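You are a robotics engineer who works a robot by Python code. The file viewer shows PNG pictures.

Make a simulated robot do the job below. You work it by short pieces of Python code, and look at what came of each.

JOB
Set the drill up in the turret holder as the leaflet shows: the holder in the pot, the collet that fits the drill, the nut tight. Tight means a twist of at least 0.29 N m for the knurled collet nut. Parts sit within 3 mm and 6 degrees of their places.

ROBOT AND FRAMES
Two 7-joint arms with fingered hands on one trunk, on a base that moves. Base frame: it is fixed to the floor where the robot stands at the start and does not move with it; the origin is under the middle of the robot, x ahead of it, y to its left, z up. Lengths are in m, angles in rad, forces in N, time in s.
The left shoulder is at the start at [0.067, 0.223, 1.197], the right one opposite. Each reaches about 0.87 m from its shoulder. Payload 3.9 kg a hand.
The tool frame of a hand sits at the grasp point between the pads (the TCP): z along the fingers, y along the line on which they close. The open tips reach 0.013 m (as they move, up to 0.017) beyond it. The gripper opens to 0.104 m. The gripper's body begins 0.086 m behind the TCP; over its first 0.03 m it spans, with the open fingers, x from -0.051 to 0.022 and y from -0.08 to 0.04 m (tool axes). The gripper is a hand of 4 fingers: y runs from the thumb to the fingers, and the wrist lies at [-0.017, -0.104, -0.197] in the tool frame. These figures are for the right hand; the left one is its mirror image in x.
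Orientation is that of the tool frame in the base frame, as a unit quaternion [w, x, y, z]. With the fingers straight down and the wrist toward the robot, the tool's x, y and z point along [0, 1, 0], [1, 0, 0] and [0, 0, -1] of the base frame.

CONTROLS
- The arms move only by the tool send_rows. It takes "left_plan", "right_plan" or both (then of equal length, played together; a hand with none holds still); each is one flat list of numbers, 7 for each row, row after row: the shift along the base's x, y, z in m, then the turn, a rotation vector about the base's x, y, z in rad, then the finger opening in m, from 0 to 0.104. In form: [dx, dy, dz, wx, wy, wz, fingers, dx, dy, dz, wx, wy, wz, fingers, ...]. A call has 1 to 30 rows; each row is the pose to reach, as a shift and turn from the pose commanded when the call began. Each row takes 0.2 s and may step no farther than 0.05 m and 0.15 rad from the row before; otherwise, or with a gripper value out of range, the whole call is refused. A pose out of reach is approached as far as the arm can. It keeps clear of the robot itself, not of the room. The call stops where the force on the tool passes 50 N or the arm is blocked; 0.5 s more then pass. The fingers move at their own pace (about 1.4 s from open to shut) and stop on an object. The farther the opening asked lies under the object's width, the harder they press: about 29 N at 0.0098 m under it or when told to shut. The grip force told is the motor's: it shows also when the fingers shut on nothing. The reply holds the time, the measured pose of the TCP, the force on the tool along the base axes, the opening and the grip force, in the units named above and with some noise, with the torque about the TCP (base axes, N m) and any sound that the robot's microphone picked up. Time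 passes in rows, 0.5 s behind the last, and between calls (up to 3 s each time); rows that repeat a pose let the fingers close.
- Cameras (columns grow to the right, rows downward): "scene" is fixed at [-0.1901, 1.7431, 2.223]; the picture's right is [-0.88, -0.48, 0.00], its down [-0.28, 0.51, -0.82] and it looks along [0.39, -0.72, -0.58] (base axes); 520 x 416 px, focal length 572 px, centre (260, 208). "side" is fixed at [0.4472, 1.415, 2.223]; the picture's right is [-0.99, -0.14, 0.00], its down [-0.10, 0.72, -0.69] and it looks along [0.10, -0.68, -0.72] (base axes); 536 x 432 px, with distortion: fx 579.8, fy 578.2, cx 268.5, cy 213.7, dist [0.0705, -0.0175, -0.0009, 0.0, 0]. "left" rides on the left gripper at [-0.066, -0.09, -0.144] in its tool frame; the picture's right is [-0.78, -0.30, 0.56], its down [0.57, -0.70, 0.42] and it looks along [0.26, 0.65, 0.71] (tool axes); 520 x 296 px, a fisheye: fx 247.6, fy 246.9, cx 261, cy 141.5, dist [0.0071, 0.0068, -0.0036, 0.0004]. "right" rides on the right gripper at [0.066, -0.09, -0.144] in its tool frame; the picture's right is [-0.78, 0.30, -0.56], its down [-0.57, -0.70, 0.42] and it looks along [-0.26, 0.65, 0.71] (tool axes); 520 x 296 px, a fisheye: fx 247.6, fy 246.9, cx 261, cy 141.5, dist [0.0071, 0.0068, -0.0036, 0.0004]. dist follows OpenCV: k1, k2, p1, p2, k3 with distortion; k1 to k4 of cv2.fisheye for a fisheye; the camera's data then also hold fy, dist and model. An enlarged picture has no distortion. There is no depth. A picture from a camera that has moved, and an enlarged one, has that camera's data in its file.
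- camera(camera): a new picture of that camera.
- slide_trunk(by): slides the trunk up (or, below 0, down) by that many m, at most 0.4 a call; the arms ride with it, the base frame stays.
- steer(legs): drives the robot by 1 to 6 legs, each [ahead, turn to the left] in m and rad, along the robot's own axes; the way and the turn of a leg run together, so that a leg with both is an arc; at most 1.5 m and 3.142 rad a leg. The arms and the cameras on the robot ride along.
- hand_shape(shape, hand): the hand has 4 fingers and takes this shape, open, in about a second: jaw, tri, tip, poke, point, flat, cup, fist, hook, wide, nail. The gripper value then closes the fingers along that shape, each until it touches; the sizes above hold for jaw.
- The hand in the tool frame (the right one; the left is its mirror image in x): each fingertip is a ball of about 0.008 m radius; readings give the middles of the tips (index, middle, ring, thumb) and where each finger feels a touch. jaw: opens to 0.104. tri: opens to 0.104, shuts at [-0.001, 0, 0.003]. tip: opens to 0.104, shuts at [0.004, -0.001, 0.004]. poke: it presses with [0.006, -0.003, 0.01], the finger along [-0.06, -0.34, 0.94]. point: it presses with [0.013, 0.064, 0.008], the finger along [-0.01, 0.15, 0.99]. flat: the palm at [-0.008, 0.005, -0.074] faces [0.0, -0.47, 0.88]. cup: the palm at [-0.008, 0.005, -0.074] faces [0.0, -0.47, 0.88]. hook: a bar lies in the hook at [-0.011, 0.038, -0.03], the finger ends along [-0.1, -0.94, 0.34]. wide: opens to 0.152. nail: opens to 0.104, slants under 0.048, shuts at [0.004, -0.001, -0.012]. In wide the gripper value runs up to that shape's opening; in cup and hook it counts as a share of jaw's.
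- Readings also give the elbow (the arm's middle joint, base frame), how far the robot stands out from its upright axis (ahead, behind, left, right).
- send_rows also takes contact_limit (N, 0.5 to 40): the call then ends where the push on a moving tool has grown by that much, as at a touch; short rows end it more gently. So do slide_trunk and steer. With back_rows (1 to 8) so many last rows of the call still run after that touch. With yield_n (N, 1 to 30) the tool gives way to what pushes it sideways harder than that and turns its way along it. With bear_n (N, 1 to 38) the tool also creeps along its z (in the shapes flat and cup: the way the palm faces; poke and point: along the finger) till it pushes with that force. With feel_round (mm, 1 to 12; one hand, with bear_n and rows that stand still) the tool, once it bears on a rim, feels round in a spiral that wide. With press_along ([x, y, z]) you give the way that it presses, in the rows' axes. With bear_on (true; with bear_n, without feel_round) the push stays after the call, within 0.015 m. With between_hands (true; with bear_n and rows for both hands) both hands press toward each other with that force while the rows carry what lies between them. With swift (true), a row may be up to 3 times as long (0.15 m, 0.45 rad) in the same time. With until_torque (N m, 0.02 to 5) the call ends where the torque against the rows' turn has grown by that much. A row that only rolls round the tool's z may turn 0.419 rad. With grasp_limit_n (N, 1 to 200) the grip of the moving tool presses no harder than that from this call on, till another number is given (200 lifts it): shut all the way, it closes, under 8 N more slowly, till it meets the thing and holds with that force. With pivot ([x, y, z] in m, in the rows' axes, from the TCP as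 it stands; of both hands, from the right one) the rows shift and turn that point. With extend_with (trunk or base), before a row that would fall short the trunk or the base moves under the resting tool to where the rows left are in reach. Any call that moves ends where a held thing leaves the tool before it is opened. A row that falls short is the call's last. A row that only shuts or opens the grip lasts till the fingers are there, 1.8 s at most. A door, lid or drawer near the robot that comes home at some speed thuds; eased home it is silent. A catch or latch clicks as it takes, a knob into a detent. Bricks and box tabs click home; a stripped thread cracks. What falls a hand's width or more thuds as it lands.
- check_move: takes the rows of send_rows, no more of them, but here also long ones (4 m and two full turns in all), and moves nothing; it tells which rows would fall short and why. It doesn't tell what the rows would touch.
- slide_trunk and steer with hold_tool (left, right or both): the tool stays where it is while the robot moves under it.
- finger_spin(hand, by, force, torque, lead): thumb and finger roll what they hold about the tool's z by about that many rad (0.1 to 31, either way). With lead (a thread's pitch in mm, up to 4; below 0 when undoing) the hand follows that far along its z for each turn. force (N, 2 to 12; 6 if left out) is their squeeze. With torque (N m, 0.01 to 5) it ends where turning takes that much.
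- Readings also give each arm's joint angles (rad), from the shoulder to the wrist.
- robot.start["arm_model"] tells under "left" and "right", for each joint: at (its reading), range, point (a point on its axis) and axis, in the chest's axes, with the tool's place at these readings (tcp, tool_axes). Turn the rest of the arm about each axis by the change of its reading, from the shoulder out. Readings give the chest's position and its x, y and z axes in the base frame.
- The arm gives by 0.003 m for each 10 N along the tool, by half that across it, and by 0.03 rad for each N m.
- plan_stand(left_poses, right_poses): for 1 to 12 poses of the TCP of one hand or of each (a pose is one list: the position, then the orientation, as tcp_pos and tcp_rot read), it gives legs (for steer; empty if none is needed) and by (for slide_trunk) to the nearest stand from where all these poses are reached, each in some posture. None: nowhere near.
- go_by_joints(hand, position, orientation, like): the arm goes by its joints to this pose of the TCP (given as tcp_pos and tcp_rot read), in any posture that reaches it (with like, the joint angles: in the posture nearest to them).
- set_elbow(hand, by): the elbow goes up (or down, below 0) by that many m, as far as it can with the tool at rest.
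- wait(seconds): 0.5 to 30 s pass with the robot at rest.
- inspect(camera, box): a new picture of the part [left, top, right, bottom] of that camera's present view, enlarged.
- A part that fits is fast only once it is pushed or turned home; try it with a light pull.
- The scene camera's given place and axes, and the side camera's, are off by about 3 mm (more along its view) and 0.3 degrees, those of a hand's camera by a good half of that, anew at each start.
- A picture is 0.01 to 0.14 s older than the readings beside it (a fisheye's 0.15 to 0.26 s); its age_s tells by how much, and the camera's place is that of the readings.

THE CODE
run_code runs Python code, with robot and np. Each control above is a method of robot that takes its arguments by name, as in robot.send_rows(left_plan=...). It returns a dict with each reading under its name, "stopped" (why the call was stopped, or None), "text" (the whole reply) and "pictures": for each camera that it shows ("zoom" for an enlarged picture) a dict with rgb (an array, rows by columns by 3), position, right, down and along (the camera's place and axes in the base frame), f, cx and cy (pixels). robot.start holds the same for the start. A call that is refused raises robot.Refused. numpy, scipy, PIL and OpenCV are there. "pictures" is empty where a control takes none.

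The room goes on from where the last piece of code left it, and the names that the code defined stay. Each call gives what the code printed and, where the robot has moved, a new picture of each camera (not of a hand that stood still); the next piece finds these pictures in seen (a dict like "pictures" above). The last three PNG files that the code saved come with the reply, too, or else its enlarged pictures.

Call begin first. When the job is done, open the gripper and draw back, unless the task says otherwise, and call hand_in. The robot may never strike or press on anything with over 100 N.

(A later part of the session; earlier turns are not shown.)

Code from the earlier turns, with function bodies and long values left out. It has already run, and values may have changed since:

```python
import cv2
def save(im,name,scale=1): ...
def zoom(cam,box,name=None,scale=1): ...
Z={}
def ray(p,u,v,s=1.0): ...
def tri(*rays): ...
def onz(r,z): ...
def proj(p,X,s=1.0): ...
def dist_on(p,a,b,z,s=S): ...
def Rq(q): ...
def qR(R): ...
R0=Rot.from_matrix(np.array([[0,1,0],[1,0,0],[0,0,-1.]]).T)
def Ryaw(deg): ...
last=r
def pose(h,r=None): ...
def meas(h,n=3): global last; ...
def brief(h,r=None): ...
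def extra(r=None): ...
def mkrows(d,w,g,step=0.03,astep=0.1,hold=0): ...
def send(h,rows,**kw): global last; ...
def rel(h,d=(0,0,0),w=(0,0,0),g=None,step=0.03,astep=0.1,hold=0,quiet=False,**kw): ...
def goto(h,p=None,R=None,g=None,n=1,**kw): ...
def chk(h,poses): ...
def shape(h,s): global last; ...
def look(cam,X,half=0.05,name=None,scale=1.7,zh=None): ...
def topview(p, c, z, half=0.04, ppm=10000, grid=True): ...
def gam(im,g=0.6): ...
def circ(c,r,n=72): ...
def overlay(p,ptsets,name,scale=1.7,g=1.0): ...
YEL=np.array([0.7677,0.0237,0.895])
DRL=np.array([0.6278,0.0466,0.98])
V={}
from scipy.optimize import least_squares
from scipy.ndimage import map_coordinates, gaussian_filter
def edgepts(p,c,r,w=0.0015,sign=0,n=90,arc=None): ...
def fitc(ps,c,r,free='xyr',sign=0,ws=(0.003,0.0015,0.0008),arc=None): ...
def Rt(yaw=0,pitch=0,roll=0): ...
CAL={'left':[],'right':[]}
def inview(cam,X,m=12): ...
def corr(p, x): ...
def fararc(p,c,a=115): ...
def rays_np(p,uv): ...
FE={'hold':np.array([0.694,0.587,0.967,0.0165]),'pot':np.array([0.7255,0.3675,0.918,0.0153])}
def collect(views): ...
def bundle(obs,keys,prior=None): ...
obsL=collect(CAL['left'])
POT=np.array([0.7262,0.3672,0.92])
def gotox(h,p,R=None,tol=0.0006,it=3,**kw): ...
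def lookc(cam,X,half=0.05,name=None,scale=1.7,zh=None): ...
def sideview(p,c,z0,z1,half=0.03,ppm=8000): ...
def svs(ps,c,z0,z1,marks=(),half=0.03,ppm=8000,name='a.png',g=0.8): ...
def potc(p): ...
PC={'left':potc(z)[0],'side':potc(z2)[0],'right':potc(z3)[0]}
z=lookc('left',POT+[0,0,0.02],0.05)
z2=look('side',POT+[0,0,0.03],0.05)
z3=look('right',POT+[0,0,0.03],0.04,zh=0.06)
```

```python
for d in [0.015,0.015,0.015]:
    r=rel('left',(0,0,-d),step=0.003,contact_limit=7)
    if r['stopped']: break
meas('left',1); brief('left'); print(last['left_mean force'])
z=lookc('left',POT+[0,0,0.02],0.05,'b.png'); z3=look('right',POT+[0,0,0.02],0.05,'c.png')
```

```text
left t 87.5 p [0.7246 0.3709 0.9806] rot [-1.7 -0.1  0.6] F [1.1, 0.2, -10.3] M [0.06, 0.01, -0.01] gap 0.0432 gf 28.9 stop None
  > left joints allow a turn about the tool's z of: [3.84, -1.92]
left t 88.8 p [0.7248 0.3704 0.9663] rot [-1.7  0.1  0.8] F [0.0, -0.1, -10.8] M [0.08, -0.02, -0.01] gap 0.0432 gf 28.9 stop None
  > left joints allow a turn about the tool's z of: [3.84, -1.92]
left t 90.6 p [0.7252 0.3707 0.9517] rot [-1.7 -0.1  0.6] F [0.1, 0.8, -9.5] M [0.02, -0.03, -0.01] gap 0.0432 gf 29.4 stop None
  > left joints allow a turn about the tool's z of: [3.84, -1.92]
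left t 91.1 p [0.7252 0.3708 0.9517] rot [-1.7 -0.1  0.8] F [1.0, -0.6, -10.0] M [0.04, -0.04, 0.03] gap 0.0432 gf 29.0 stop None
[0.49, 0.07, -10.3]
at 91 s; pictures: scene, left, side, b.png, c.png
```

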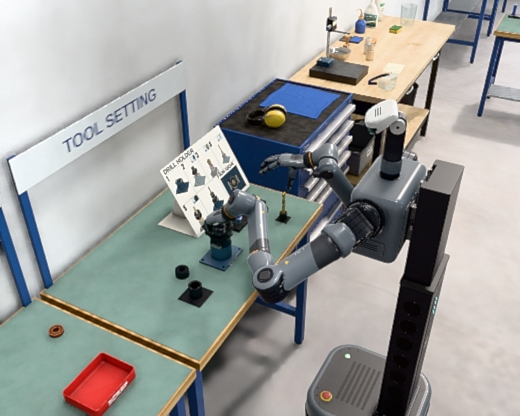

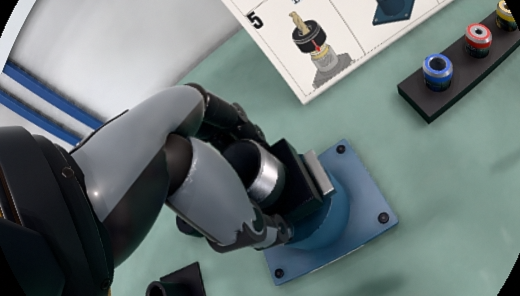

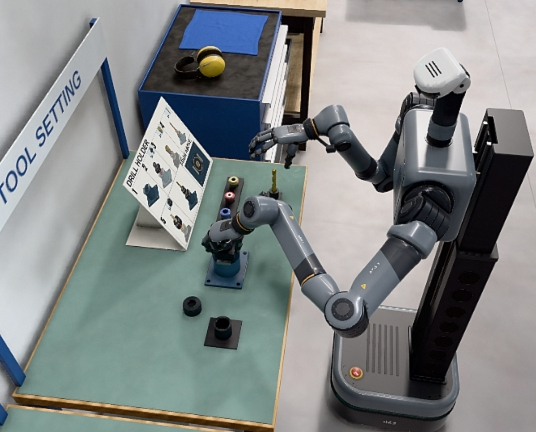

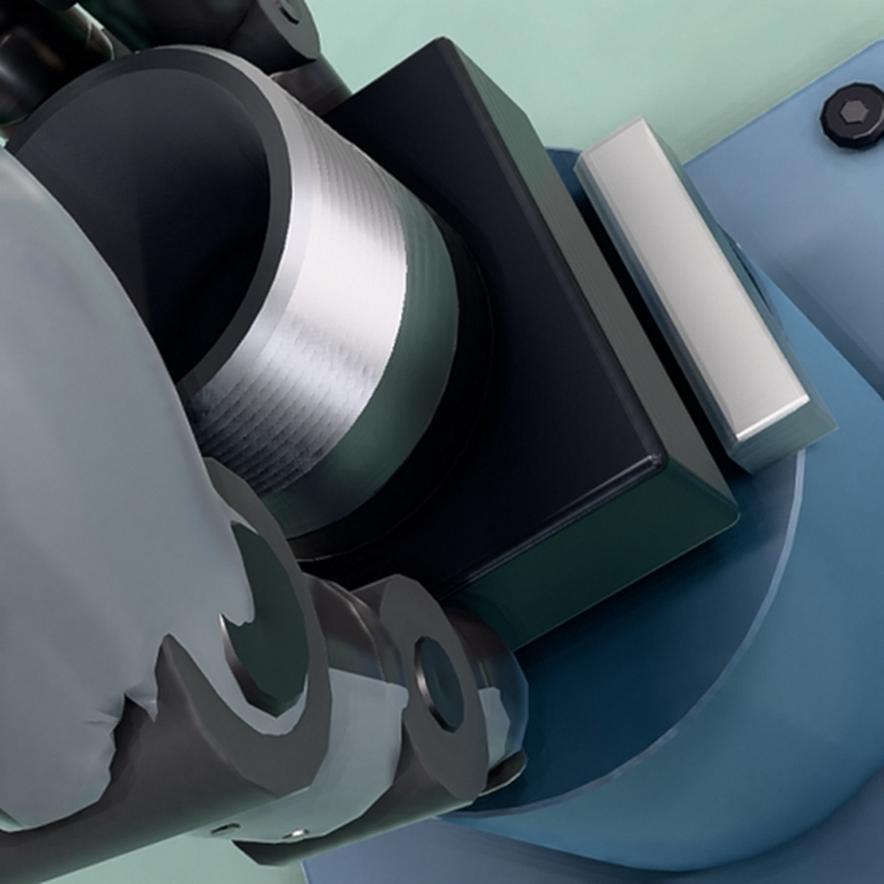

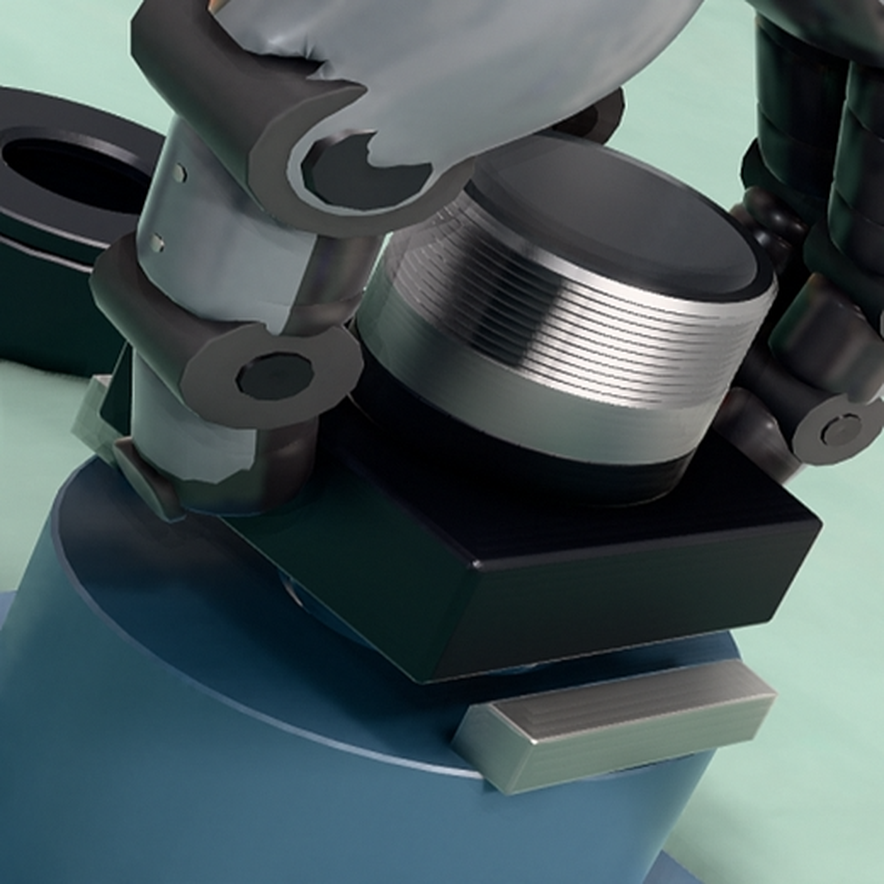

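```python
r=rel('left',(0,0,-0.021),step=0.0015,contact_limit=9)
meas('left',1); brief('left'); print(last['left_mean force'])
z=lookc('left',POT+[0,0,0.01],0.05,'b.png'); z3=look('right',POT+[0,0,0.02],0.05,'c.png')
```

```text
left t 94.3 p [0.7249 0.3709 0.9377] rot [-1.7  0.1  0.8] F [1.3, 0.9, -7.9] M [0.01, 0.04, 0.02] gap 0.0428 gf 28.5 stop stopped in row 13 (left hand): the force on the tool changed by as much as was asked; the commanded pose now lies on the row's line, as far along as the tool got
  > left joints allow a turn about the tool's z of: [3.84, -1.92]
  > stopped in row 13 (left hand): the force on the tool changed by as much as was asked; the commanded pose now lies on the row's line, as far along as the tool got
left t 94.8 p [0.7249 0.3709 0.9378] rot [-1.7  0.1  0.8] F [1.1, -0.2, -7.5] M [0.03, 0.03, -0.02] gap 0.0428 gf 28.6 stop None
[0.59, -0.08, -7.65]
at 95 s; pictures: scene, left, side, b.png, c.png
```

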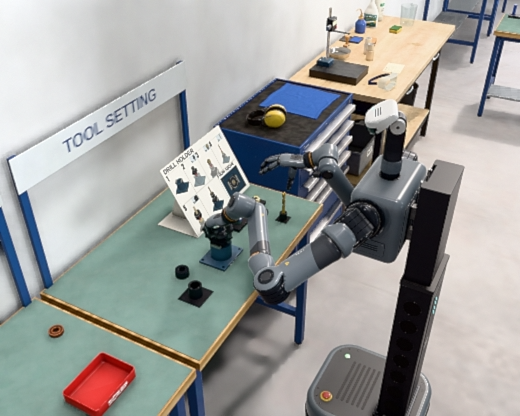

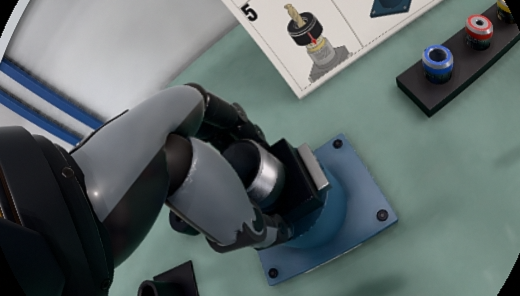

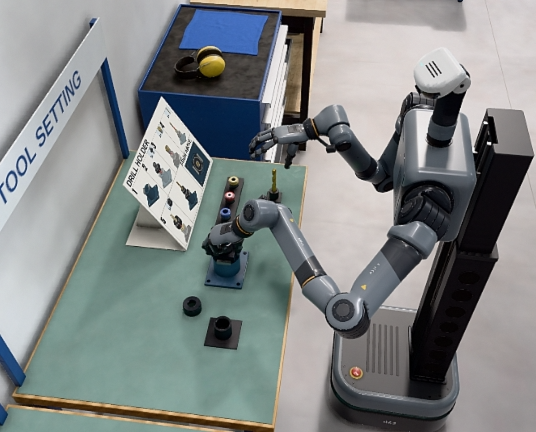

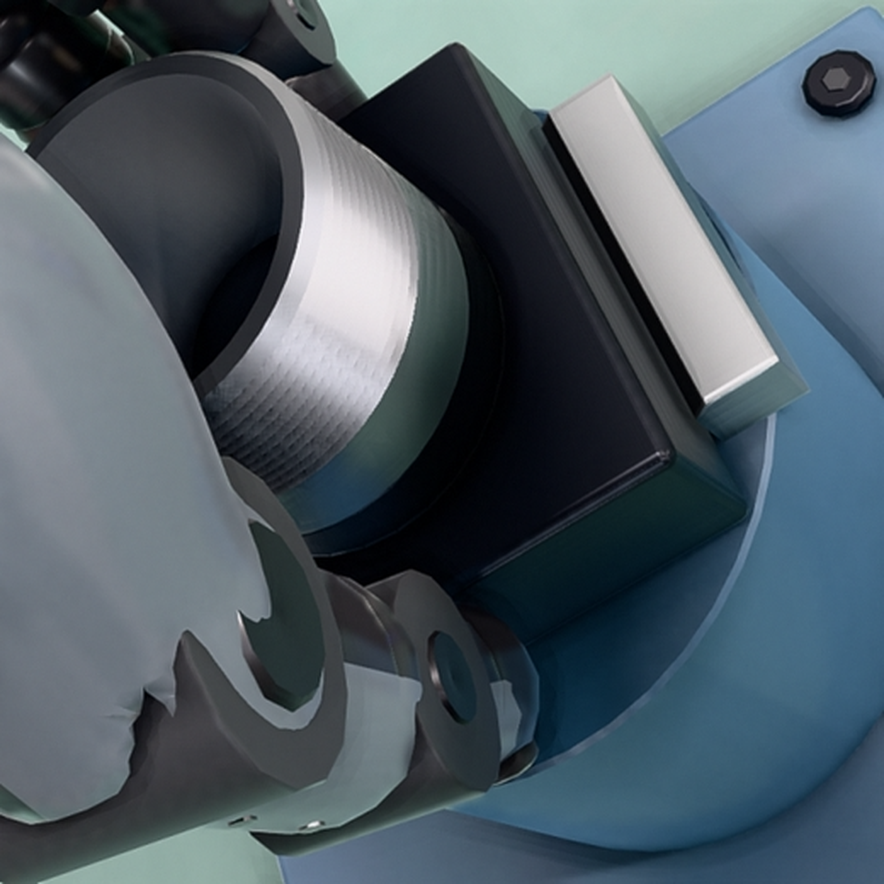

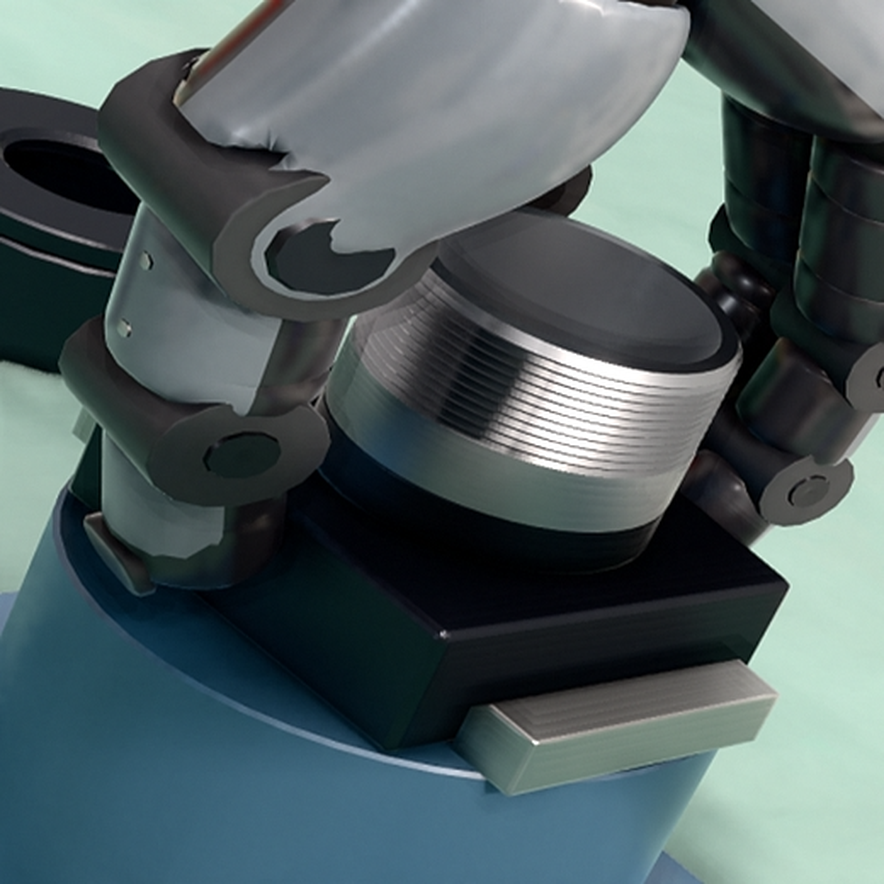

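```python
for i in range(5):
    r=rel('left',(0,0,-0.001),hold=3,quiet=True); brief('left'); print(last['left_mean force'])
    if last['left_mean force'][2]>4: break
z3=look('right',POT+[0,0,0.02],0.05,'c.png')
```

```text
left t 95.7 p [0.7248 0.3709 0.9377] rot [-1.9 -0.1  0.6] F [-0.3, 1.4, -4.7] M [-0.03, 0.03, -0.03] gap 0.0431 gf 29.1 stop None
[-0.28, 0.88, -5.09]
left t 96.6 p [0.7247 0.3709 0.9376] rot [-1.9 -0.1  0.6] F [1.1, 1.4, -2.5] M [-0.01, 0.05, -0.03] gap 0.0431 gf 28.8 stop None
[1.01, 1.13, -2.88]
left t 97.5 p [0.7247 0.3709 0.9376] rot [-1.9 -0.1  0.6] F [1.2, 1.3, -2.0] M [-0.02, 0.0, -0.05] gap 0.0431 gf 28.8 stop None
[1.29, 1.04, -2.19]
left t 98.4 p [0.7246 0.3709 0.9375] rot [-1.9 -0.1  0.6] F [1.9, 1.9, 1.8] M [-0.03, 0.02, -0.01] gap 0.0431 gf 29.4 stop None
[1.6, 1.17, -0.19]
left t 99.3 p [0.7246 0.3709 0.9374] rot [-1.9 -0.1  0.6] F [2.1, 1.3, 1.7] M [-0.02, 0.02, -0.02] gap 0.0431 gf 29.1 stop None
[2.02, 1.41, 2.19]
at 99 s; pictures: scene, side, c.png
```

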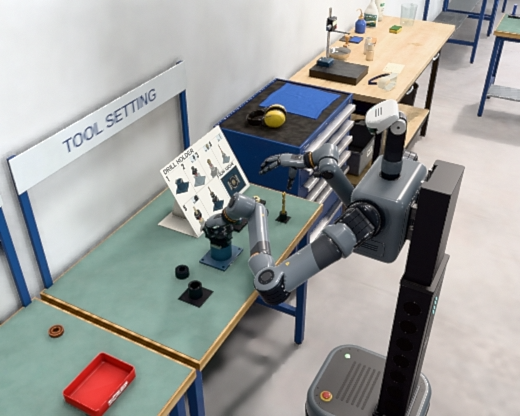

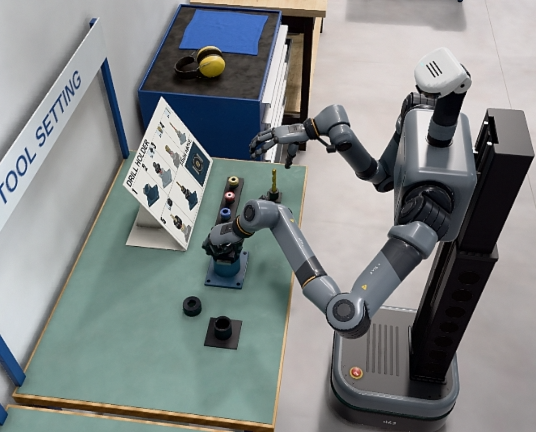

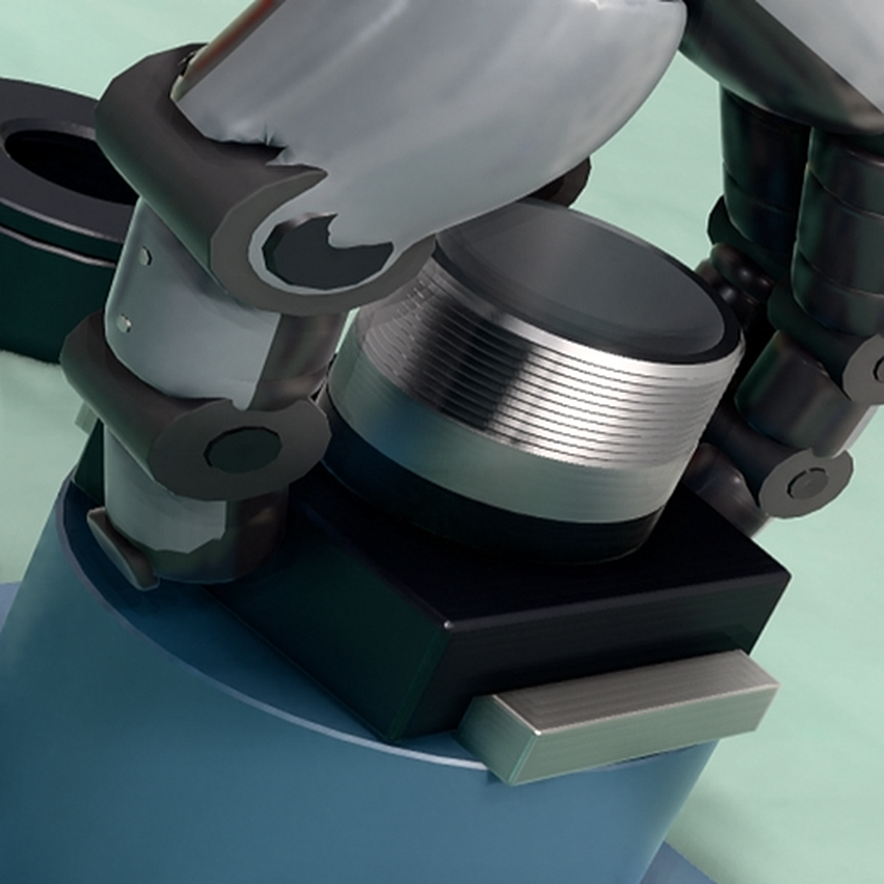

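```python
rel('left',(0,0,0.003),hold=1)
rel('left',g=0.08,hold=3)
r=rel('left',(0,0.001,0.10),step=0.006,contact_limit=4)
z=lookc('left',POT+[0,0,0.03],0.055,'b.png'); z3=look('right',POT+[0,0,0.03],0.055,'c.png'); z2=look('side',POT+[0,0,0.03],0.055,'a.png')
NOSE=np.array([POT[0],POT[1],0.977])
for p in (z,z2,z3): print(fitc(p,NOSE,0.0166,free='xy',sign=1,ws=(0.005,0.002,0.001)))
```

```text
left t 99.8 p [0.7245 0.3709 0.9376] rot [-1.9 -0.1  0.6] F [1.5, 1.3, -1.5] M [0.01, -0.05, -0.05] gap 0.0431 gf 28.4 stop None
  > left joints allow a turn about the tool's z of: [3.84, -1.92]
left t 103.7 p [0.7249 0.3714 0.9373] rot [-1.7 -0.1  0.6] F [-0.4, -0.6, 0.5] M [-0.01, 0.01, 0.0] gap 0.0779 gf 0.0 stop None
  > left joints allow a turn about the tool's z of: [3.84, -1.92]
left t 108.1 p [0.7243 0.3718 1.0356] rot [-1.7 -0.1  0.6] F [-0.2, 0.0, -1.3] M [0.01, 0.03, 0.01] gap 0.0779 gf 0.0 stop None
  > left joints allow a turn about the tool's z of: [3.84, -2.618]
(array([0.7255, 0.3674, 0.977 , 0.0166]), 0.214, 90)
(array([0.7241, 0.3664, 0.977 , 0.0166]), 0.057, 90)
(array([0.7249, 0.3679, 0.977 , 0.0166]), 0.032, 90)
at 108 s; pictures: scene, left, side, b.png, c.png, a.png
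```

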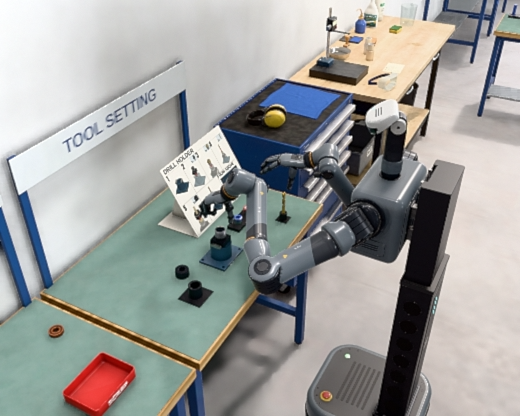

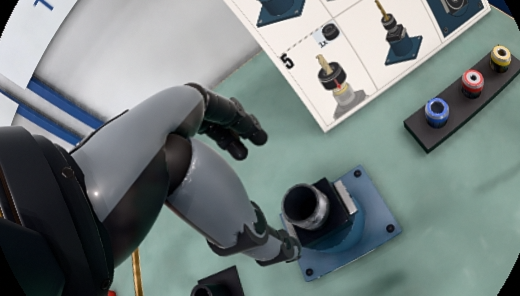

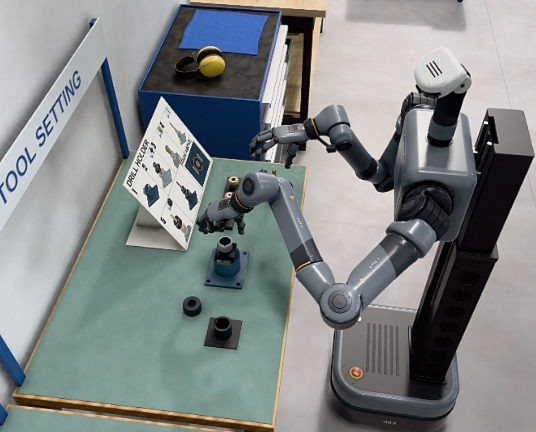

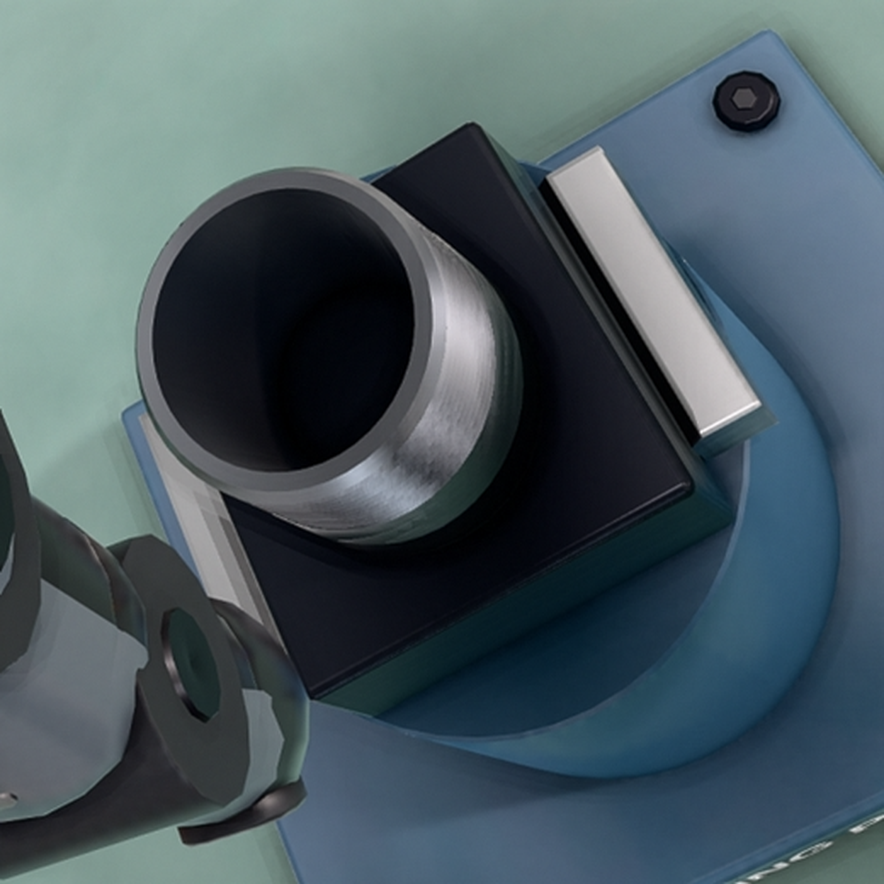

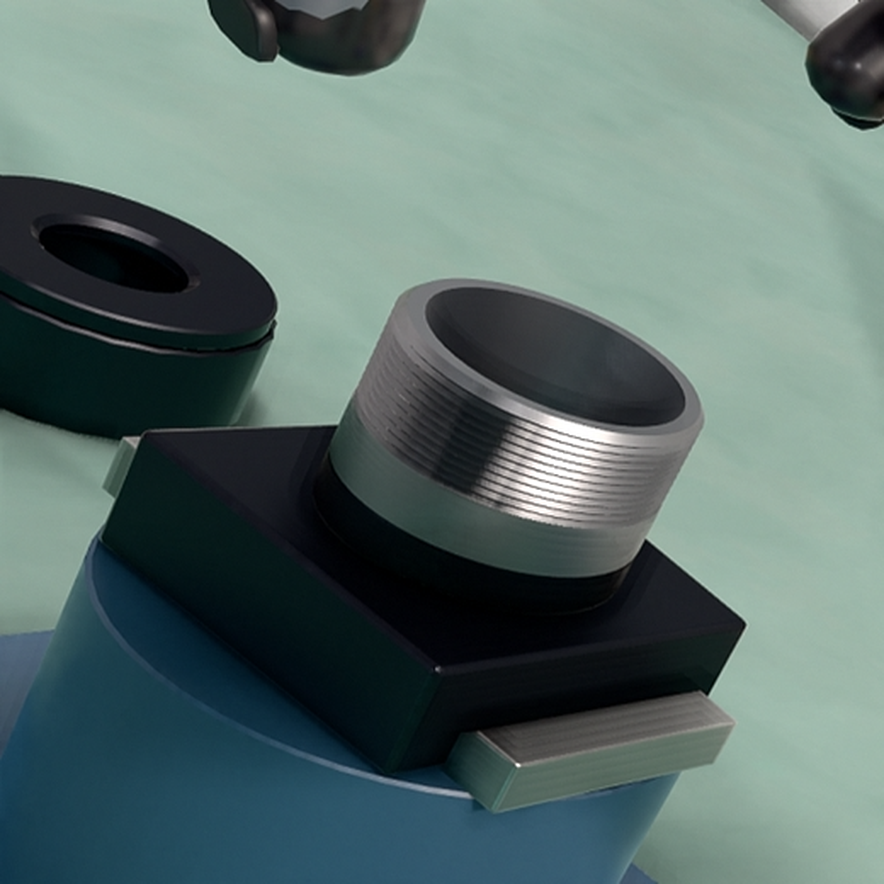

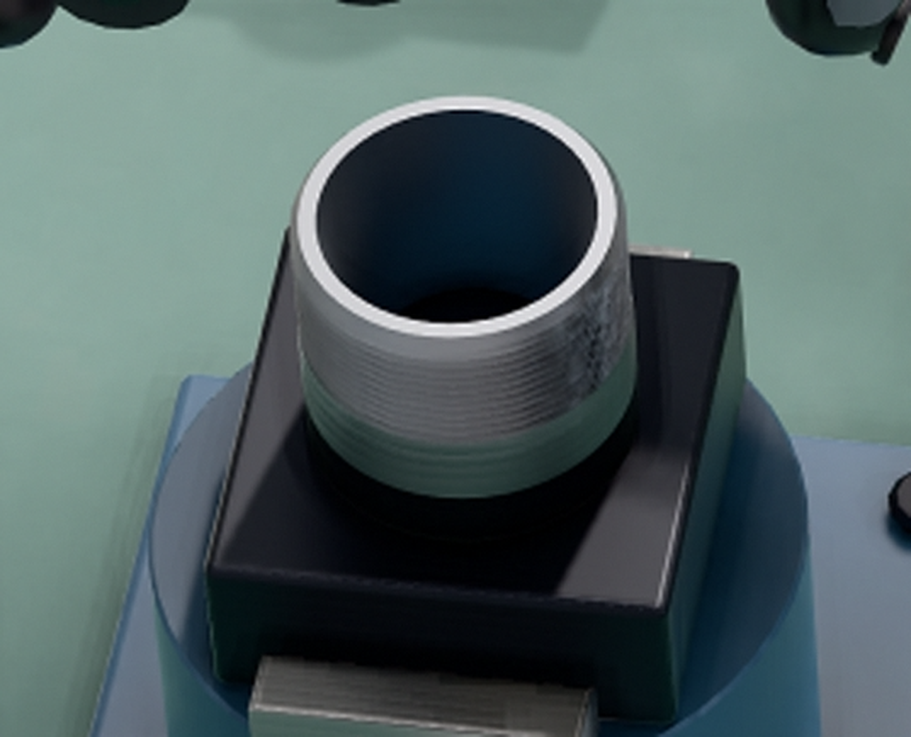

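```python
svs([z3],[0.7249,0.3679],0.91,1.0,marks=(0.02,),half=0.035,ppm=10000,name='b.png')
im,t=sideview(z3,[0.7249-0.0150,0.3679-0.0133],0.94,0.985,0.01,40000)
prof=im[:,330:470].astype(float).mean((1,2)); prof-=gaussian_filter(prof,40)
seg=prof[400:1100]; fs=np.linspace(0.8,2.5,400); amp=[abs(np.sum(seg*np.exp(-2j*np.pi*np.arange(len(seg))/40/f))) for f in fs]; print('pitch',fs[np.argmax(amp)])
goto('left',(0.63,0.61,1.07),Rt(-15,-30),hold=1)
FE['nose']=np.array([0.725,0.3675,0.977,0.0166]); FE['yel']=np.array([0.7677,0.0237,0.895,0.0075])
CAL['right']=[{'nose':z3}]
thumbs=[]
for p,R in [((0.66,0.05,1.08),Rt(0,-10)),((0.69,0.02,1.06),Rt(35)),((0.69,-0.04,1.05),Rt(0))]:
    r=goto('right',p,R,hold=2)
    if r['stopped']: break
    robot.wait(seconds=0.7)
    d={}
    if inview('right',NOSE): d['nose']=look('right',NOSE,0.035,zh=0.01)
    if inview('right',YEL): d['yel']=look('right',YEL,0.03,zh=0.02)
    CAL['right'].append(d)
    thumbs.append(np.vstack([cv2.resize(d[k]['rgb'],(400,400)) if k in d else np.zeros((400,400,3),np.uint8) for k in ['nose','yel']]))
save(np.hstack(thumbs),'a.png')
```

```text
view 0 right= [ 0.6602 -0.7511]
pitch 1.511528822055138
left t 111.1 p [0.6286 0.61   1.071 ] rot [ -4.1 -29.6 -14.7] F [0.9, 1.2, 0.6] M [-0.04, 0.02, -0.03] gap 0.0779 gf 0.1 stop None
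  > left joints allow a turn about the tool's z of: [3.316, -2.443]
right t 113.8 p [0.6624 0.0502 1.0793] rot [  0.1 -10.1   0.1] F [0.0, -1.1, 0.4] M [-0.01, -0.02, 0.01] gap 0.1037 gf 0.1 stop None
  > right joints allow a turn about the tool's z of: [0.698, -4.189]
right t 116.9 p [0.6902 0.0199 1.0619] rot [ 0.  0. 35.] F [0.0, 0.6, 0.1] M [0.0, -0.01, 0.02] gap 0.1037 gf 0.1 stop None
  > right joints allow a turn about the tool's z of: [3.142, -3.316]
right t 119.9 p [ 0.6895 -0.0406  1.048 ] rot [ 0.1 -0.1  0.3] F [0.0, 0.1, -0.1] M [0.02, 0.01, 0.0] gap 0.1037 gf 0.0 stop None
  > right joints allow a turn about the tool's z of: [2.094, -3.84]
at 121 s; pictures: scene, right, left, side, b.png, a.png
```

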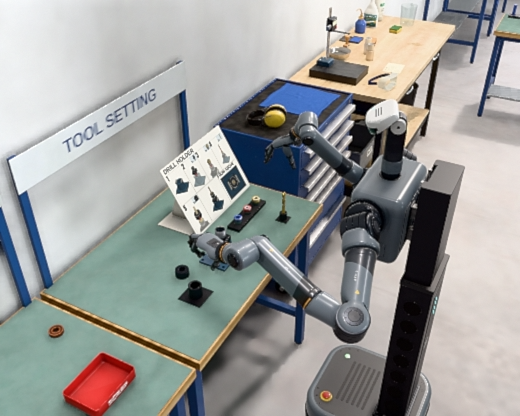

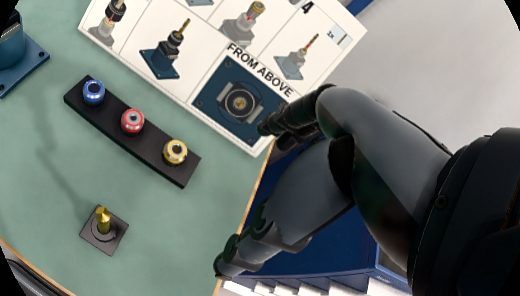

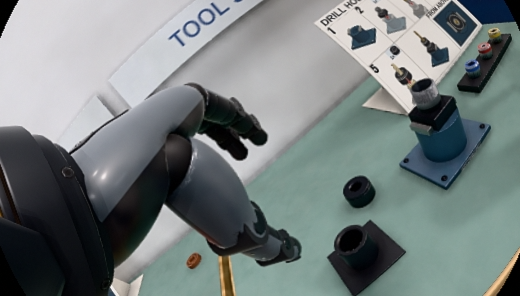

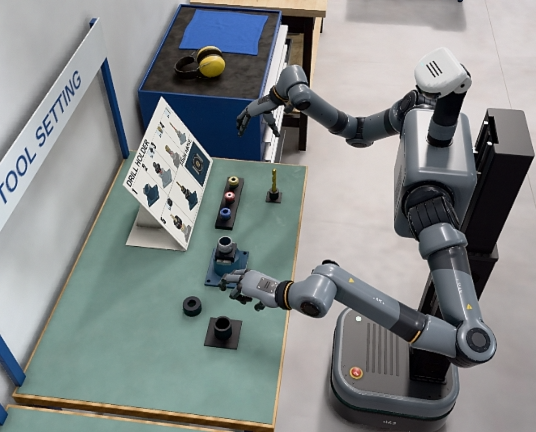

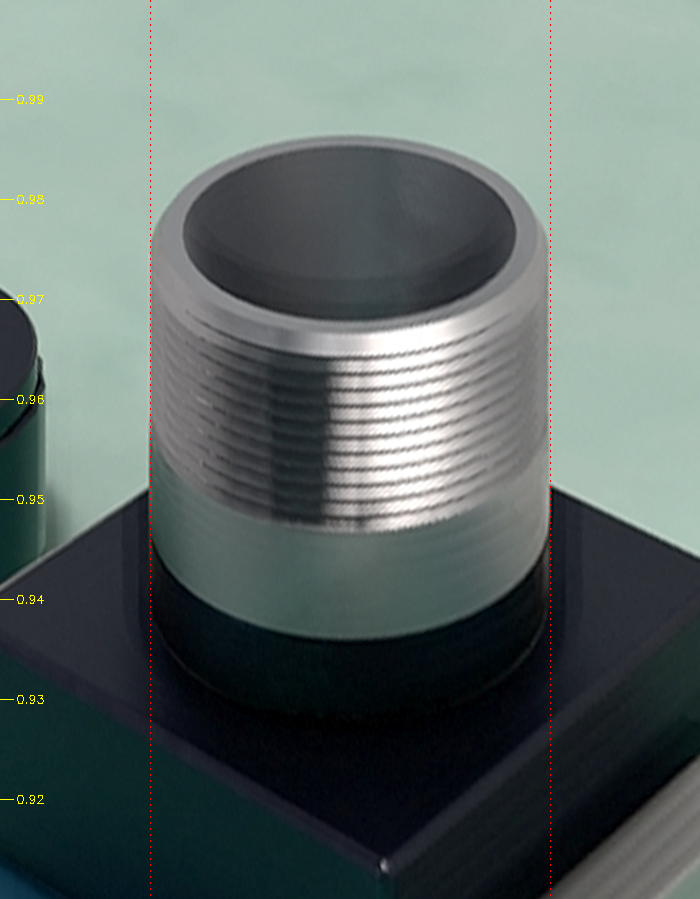

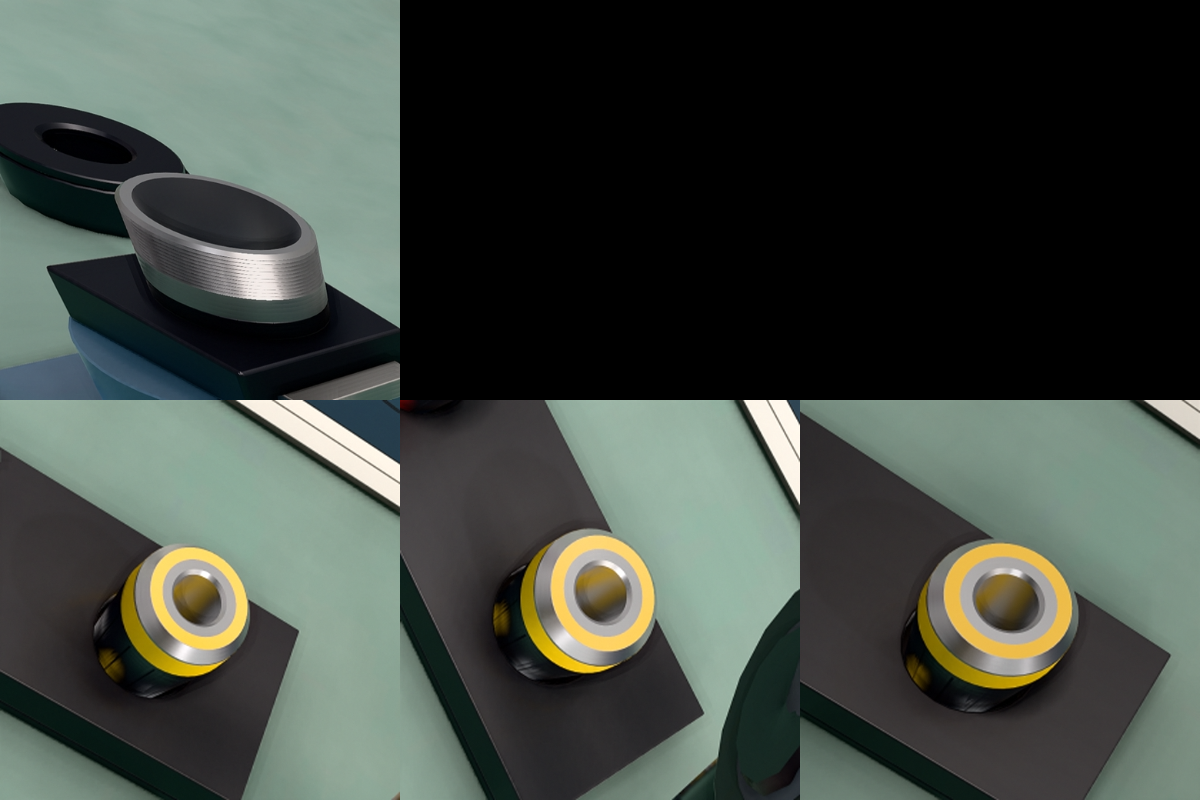

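```python
def ych(p):
    q=dict(p); a=p['rgb'].astype(float); y=np.clip((a[...,0]+a[...,1])/2-a[...,2],0,255)*0.7+40; q['rgb']=np.dstack([y,y,y]); return q
for d in CAL['right'][1:]:
    x,m,n=fitc(ych(d['yel']),YEL,0.0103,free='xy',sign=1,ws=(0.003,0.002)); print(fitc(ych(d['yel']),x[:3],0.0103,sign=1,ws=(0.002,0.001)))
x,m,n=fitc([ych(d['yel']) for d in CAL['right'][1:]],x[:3],0.0103,free='xyzr',sign=1); print('all',x,m)
FE['yel']=x.copy()
views=[{k:(ych(p) if k=='yel' else p) for k,p in d.items()} for d in CAL['right']]+[{'pot':V['p2']}]
obsR=collect(views); yR=bundle(obsR,['nose','yel','pot'],prior={'nose':np.array([0.7252,0.3672,0.977]),'pot':np.array([0.7252,0.3672,0.918])})
zd=look('right',DRL-[0,0,0.05],0.03,'b.png',zh=0.07)
p=CAL['right'][3]['yel']; xx=fitc(ych(p),x[:3],x[3],sign=1)[0]
im=topview(p,xx,xx[2],0.02,15000).copy()
for rr in (0.006,0.0065,0.0165): cv2.circle(im,(300,300),int(rr*15000),(255,0,0),1)
im2,_=sideview(p,xx,0.86,0.90,0.02,15000)
save(np.hstack([im,gam(im2[:600,:600])]),'a.png')
```

```text
(array([0.7664, 0.0249, 0.895 , 0.0102]), 0.014, 90)
(array([0.7674, 0.0241, 0.895 , 0.0103]), 0.013, 90)
(array([0.7669, 0.0233, 0.895 , 0.0103]), 0.009, 90)
all [0.7697 0.0234 0.8902 0.0104] 0.082
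0 nose [0.7249 0.3679 0.977  0.0166] 0.028 90
1 nose [0.7237 0.367  0.977  0.0165] 0.024 90
1 yel [0.7698 0.0234 0.8902 0.0104] 0.014 90
2 yel [0.7703 0.0241 0.8902 0.0104] 0.009 90
3 yel [0.7696 0.0233 0.8902 0.0105] 0.008 90
4 pot [0.7236 0.3674 0.918  0.0154] 0.016 57
rot deg [ 0.0824 -0.1259  0.8271] shift mm [0.2664 4.1508 0.8344] rms 0.30086893656742264
nose [0.7252 0.3672 0.9772 0.0168]
yel [0.7707 0.0224 0.8844 0.0105]
pot [0.7239 0.3676 0.918  0.0153]
0 nose 0.19; 1 nose 0.14; 1 yel 0.16; 2 yel 0.07; 3 yel 0.13; 4 pot 0.13;
at 121 s; pictures: b.png, a.png
```

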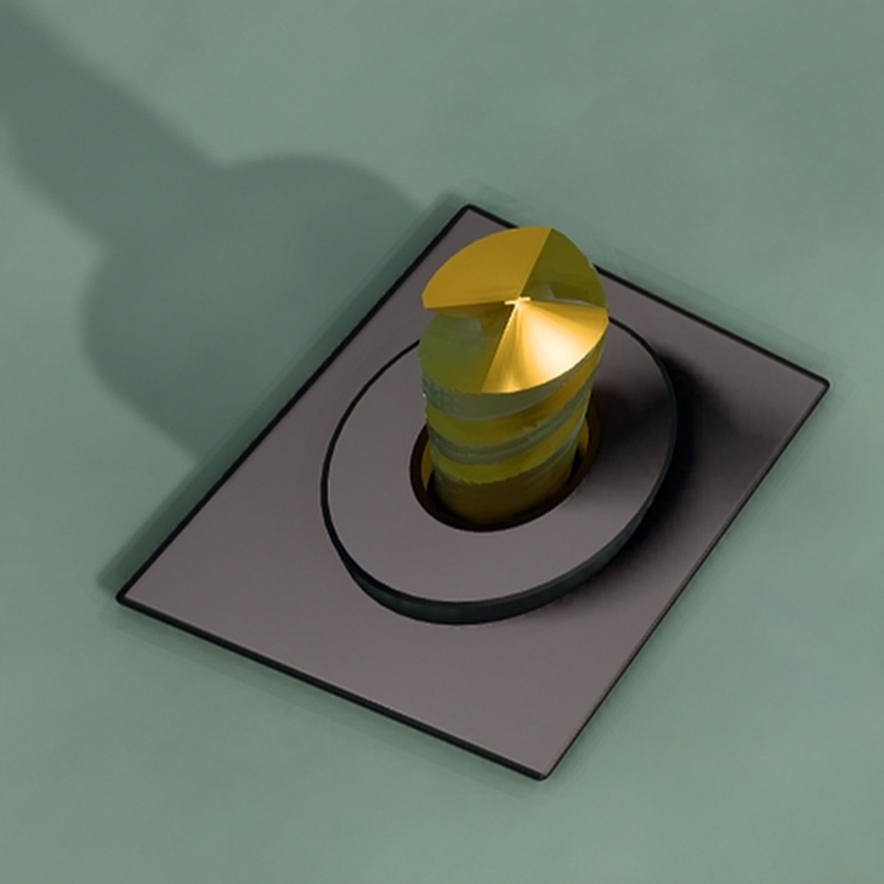

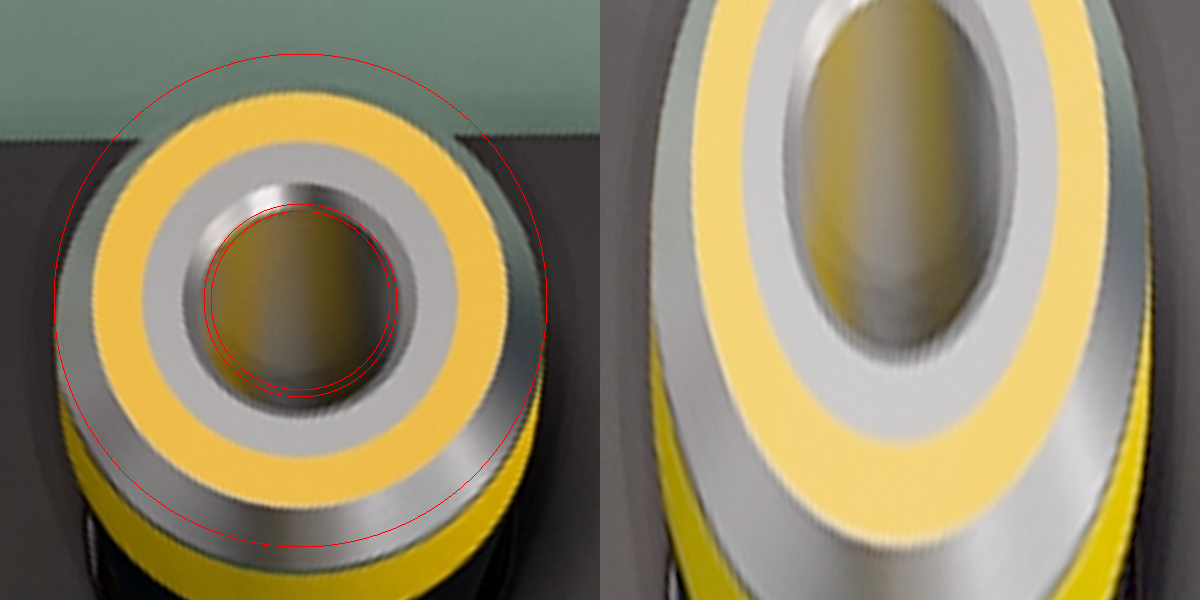

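```python
ys=look('side',YEL,0.04); yl=look('left',YEL,0.04); yc=look('scene',YEL,0.04)
nl=look('left',NOSE,0.035,zh=0.02); ns=look('side',NOSE,0.04); nc=look('scene',NOSE,0.04)
FE['yel']=np.array([0.7677,0.0237,0.894,0.0103])
def collect2(cam,views):
    out=[]
    for i,k,p,uv in collect(views): out.append((cam,(cam,i),k,p,uv))
    return out
OB=[('left',('left',i),k,p,uv) for i,k,p,uv in obsL]+[('right',('right',i),k,p,uv) for i,k,p,uv in obsR]
OB+=[('left',('left',99),k,p,uv) for i,k,p,uv in collect([{'yel':ych(yl),'nose':nl}])]
OB+=collect2('side',[{'yel':ych(ys),'nose':ns,'hold':Z['s1'],'pot':Z['s2']}])
OB+=collect2('scene',[{'yel':ych(yc),'nose':nc}])
def bundle2(OB):
    cams=['left','right','side','scene']; keys=sorted({o[2] for o in OB}); vs=sorted({o[1] for o in OB if o[0] in('left','right')})
    # reduce each observation to its centre ray
    R=[]
    for cam,v,k,p,uv in OB:
        f=FE[k]; D=rays_np(p,uv); P=p['position']+D*((f[2]-p['position'][2])/D[:,2])[:,None]
        s=least_squares(lambda y:(np.hypot(P[:,0]-y[0],P[:,1]-y[1])-y[2])*1000,[f[0],f[1],f[3]],loss='cauchy',f_scale=.15,x_scale=.001)
        R.append((cam,v,k,p,proj(p,[s.x[0],s.x[1],f[2]])))
    def res(y):
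        X=y[:24].reshape(4,6); Fp=y[24:24+3*len(keys)].reshape(-1,3); Vv=y[24+3*len(keys):].reshape(-1,3)
        out=[(X[:2,:3]/np.radians(0.17)).ravel(),(X[:2,3:]/0.0015).ravel(),(X[2:,:3]/np.radians(0.3)).ravel(),(X[2:,3:]/0.003).ravel(),Vv.ravel()/0.0006]
        for cam,v,k,p,uv in R:
            q=corr(p,X[cams.index(cam)]); o=q['position']+(Vv[vs.index(v)] if v in vs else 0)
            d=rays_np(q,uv)[0]; d/=np.linalg.norm(d); out.append(np.cross(Fp[keys.index(k)]-o,d)/0.0003)
        out.append([(Fp[keys.index('nose')][j]-Fp[keys.index('pot')][j])/0.0003 for j in (0,1)])
        return np.concatenate(out)
    y0=np.concatenate([np.zeros(24)]+[FE[k][:3] for k in keys]+[np.zeros(3*len(vs))])
    s=least_squares(res,y0,x_scale=.001); y=s.x; print('chi',np.sum(s.fun**2),len(s.fun)-len(y))
    C=np.linalg.inv(s.jac.T@s.jac); sd=np.sqrt(np.diag(C))
    for i,c in enumerate(cams): print(c,np.degrees(y[6*i:6*i+3]),y[6*i+3:6*i+6]*1000)
    for j,k in enumerate(keys): print(k,y[24+3*j:27+3*j],sd[24+3*j:27+3*j]*1000)
    return {c:y[6*i:6*i+6] for i,c in enumerate(cams)},{k:y[24+3*j:27+3*j] for j,k in enumerate(keys)}
XC,FP=bundle2(OB)
svs([corr(ys,XC['side']),corr(yl,XC['left']),corr(yc,XC['scene'])],FP['yel'],0.85,0.915,marks=(0.0165,),half=0.025,ppm=10000)
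```

```text
0 yel [0.7673 0.0278 0.894  0.0101] 0.135 89
0 nose [0.7249 0.3673 0.977  0.0165] 0.046 90
0 yel [0.7683 0.0224 0.894  0.0104] 0.019 90
0 nose [0.7241 0.3663 0.977  0.0165] 0.034 90
0 hold [0.692  0.5869 0.967  0.0165] 0.024 90
0 pot [0.7243 0.3673 0.918  0.0154] 0.02 57
0 yel [0.767  0.0216 0.894  0.0104] 0.249 56
0 nose [0.7215 0.3665 0.977  0.0166] 0.242 57
chi 26.542506331144104 62
left [-0.1339  0.0128 -0.0961] [ 0.5211  1.458  -1.258 ]
right [ 0.0282  0.0543 -0.0111] [ 0.0381 -0.0337 -0.1101]
side [-0.0751 -0.0064 -0.0005] [-0.6239 -1.0777  2.1669]
scene [-0.  0. -0.] [-0.  0.  0.]
hold [0.6926 0.5871 0.9664] [0.4531 0.4919 0.8683]
nose [0.7247 0.3675 0.9766] [0.5346 0.8035 0.8561]
pot [0.7249 0.3676 0.9171] [0.5214 0.8031 0.9962]
yel [0.7688 0.0237 0.8929] [0.9687 0.9752 1.46  ]
view 0 right= [-0.9744 -0.2249]
view 1 right= [-0.8802 -0.4746]
view 2 right= [-0.8734 -0.487 ]
at 121 s; pictures: a.png
```

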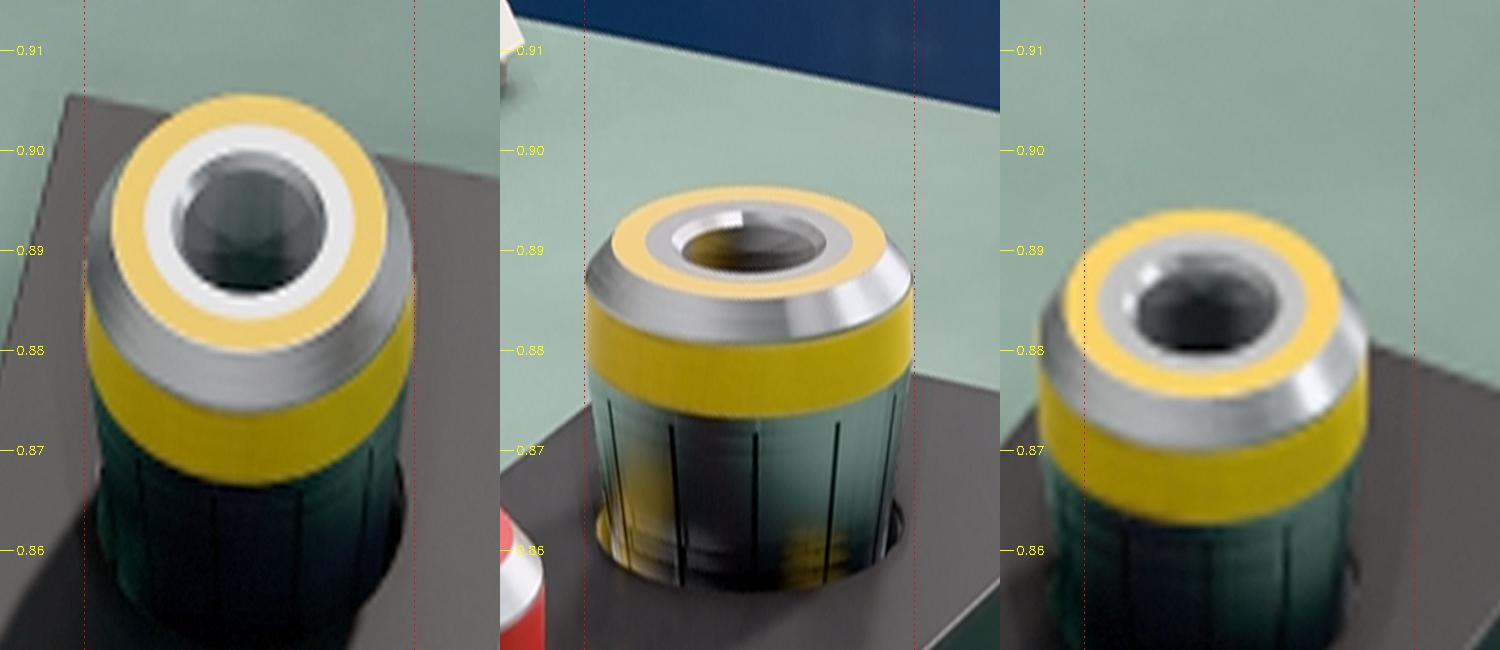

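```python
YEL=FP['yel'].copy(); NOSE=FP['nose'].copy()
shape('right','tri')
goto('right',(0.765,0.0245,1.0),R0,g=0.056,hold=2)
r=goto('right',(0.7688,0.0245,0.925),R0,step=0.008,contact_limit=4,hold=1)
meas('right',1); brief('right'); print(last['right_fingertips'])
z=lookc('right',YEL,0.04,'a.png'); print(fitc(ych(z),YEL,0.0104,free='xy',sign=1),fitc(ych(z),YEL,0.0104,free='xyz',sign=1))
z2=lookc('left',YEL+[0,0,0.02],0.06,'b.png'); z3=lookc('side',YEL+[0,0,0.02],0.07,'c.png')
```

```text
[[0.0123, 0.0585, 0.003], [-0.011, 0.0602, 0.004], [-0.03, -0.007, -0.0495], [0.0004, -0.0598, 0.0012]] 0.1037 None
right t 123.7 p [0.765  0.0248 1.0008] rot [0.1 0.1 0. ] F [-0.5, 0.5, 0.5] M [0.02, -0.01, 0.0] gap 0.0504 gf 0.1 stop None
  > right joints allow a turn about the tool's z of: [1.396, -2.443]
right t 127.6 p [0.7702 0.0264 0.9241] rot [0.1 0.1 0. ] F [-0.4, -0.6, -0.6] M [-0.01, 0.01, 0.01] gap 0.0556 gf 0.0 stop None
  > right joints allow a turn about the tool's z of: [1.745, -2.443]
right t 128.1 p [0.77   0.0264 0.9241] rot [0.1 0.1 0. ] F [0.1, 0.1, 0.5] M [0.02, 0.01, -0.02] gap 0.0556 gf 0.0 stop None
[[0.0098, 0.0345, 0.0042], [-0.0103, 0.0359, 0.0039], [-0.0305, -0.0068, -0.0535], [0.0003, -0.0374, 0.0035]]
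(array([0.7686, 0.0225, 0.8929, 0.0104]), 0.056, 90) (array([0.769 , 0.0221, 0.892 , 0.0104]), 0.001, 90)
at 128 s; pictures: scene, right, side, a.png, b.png, c.png
```

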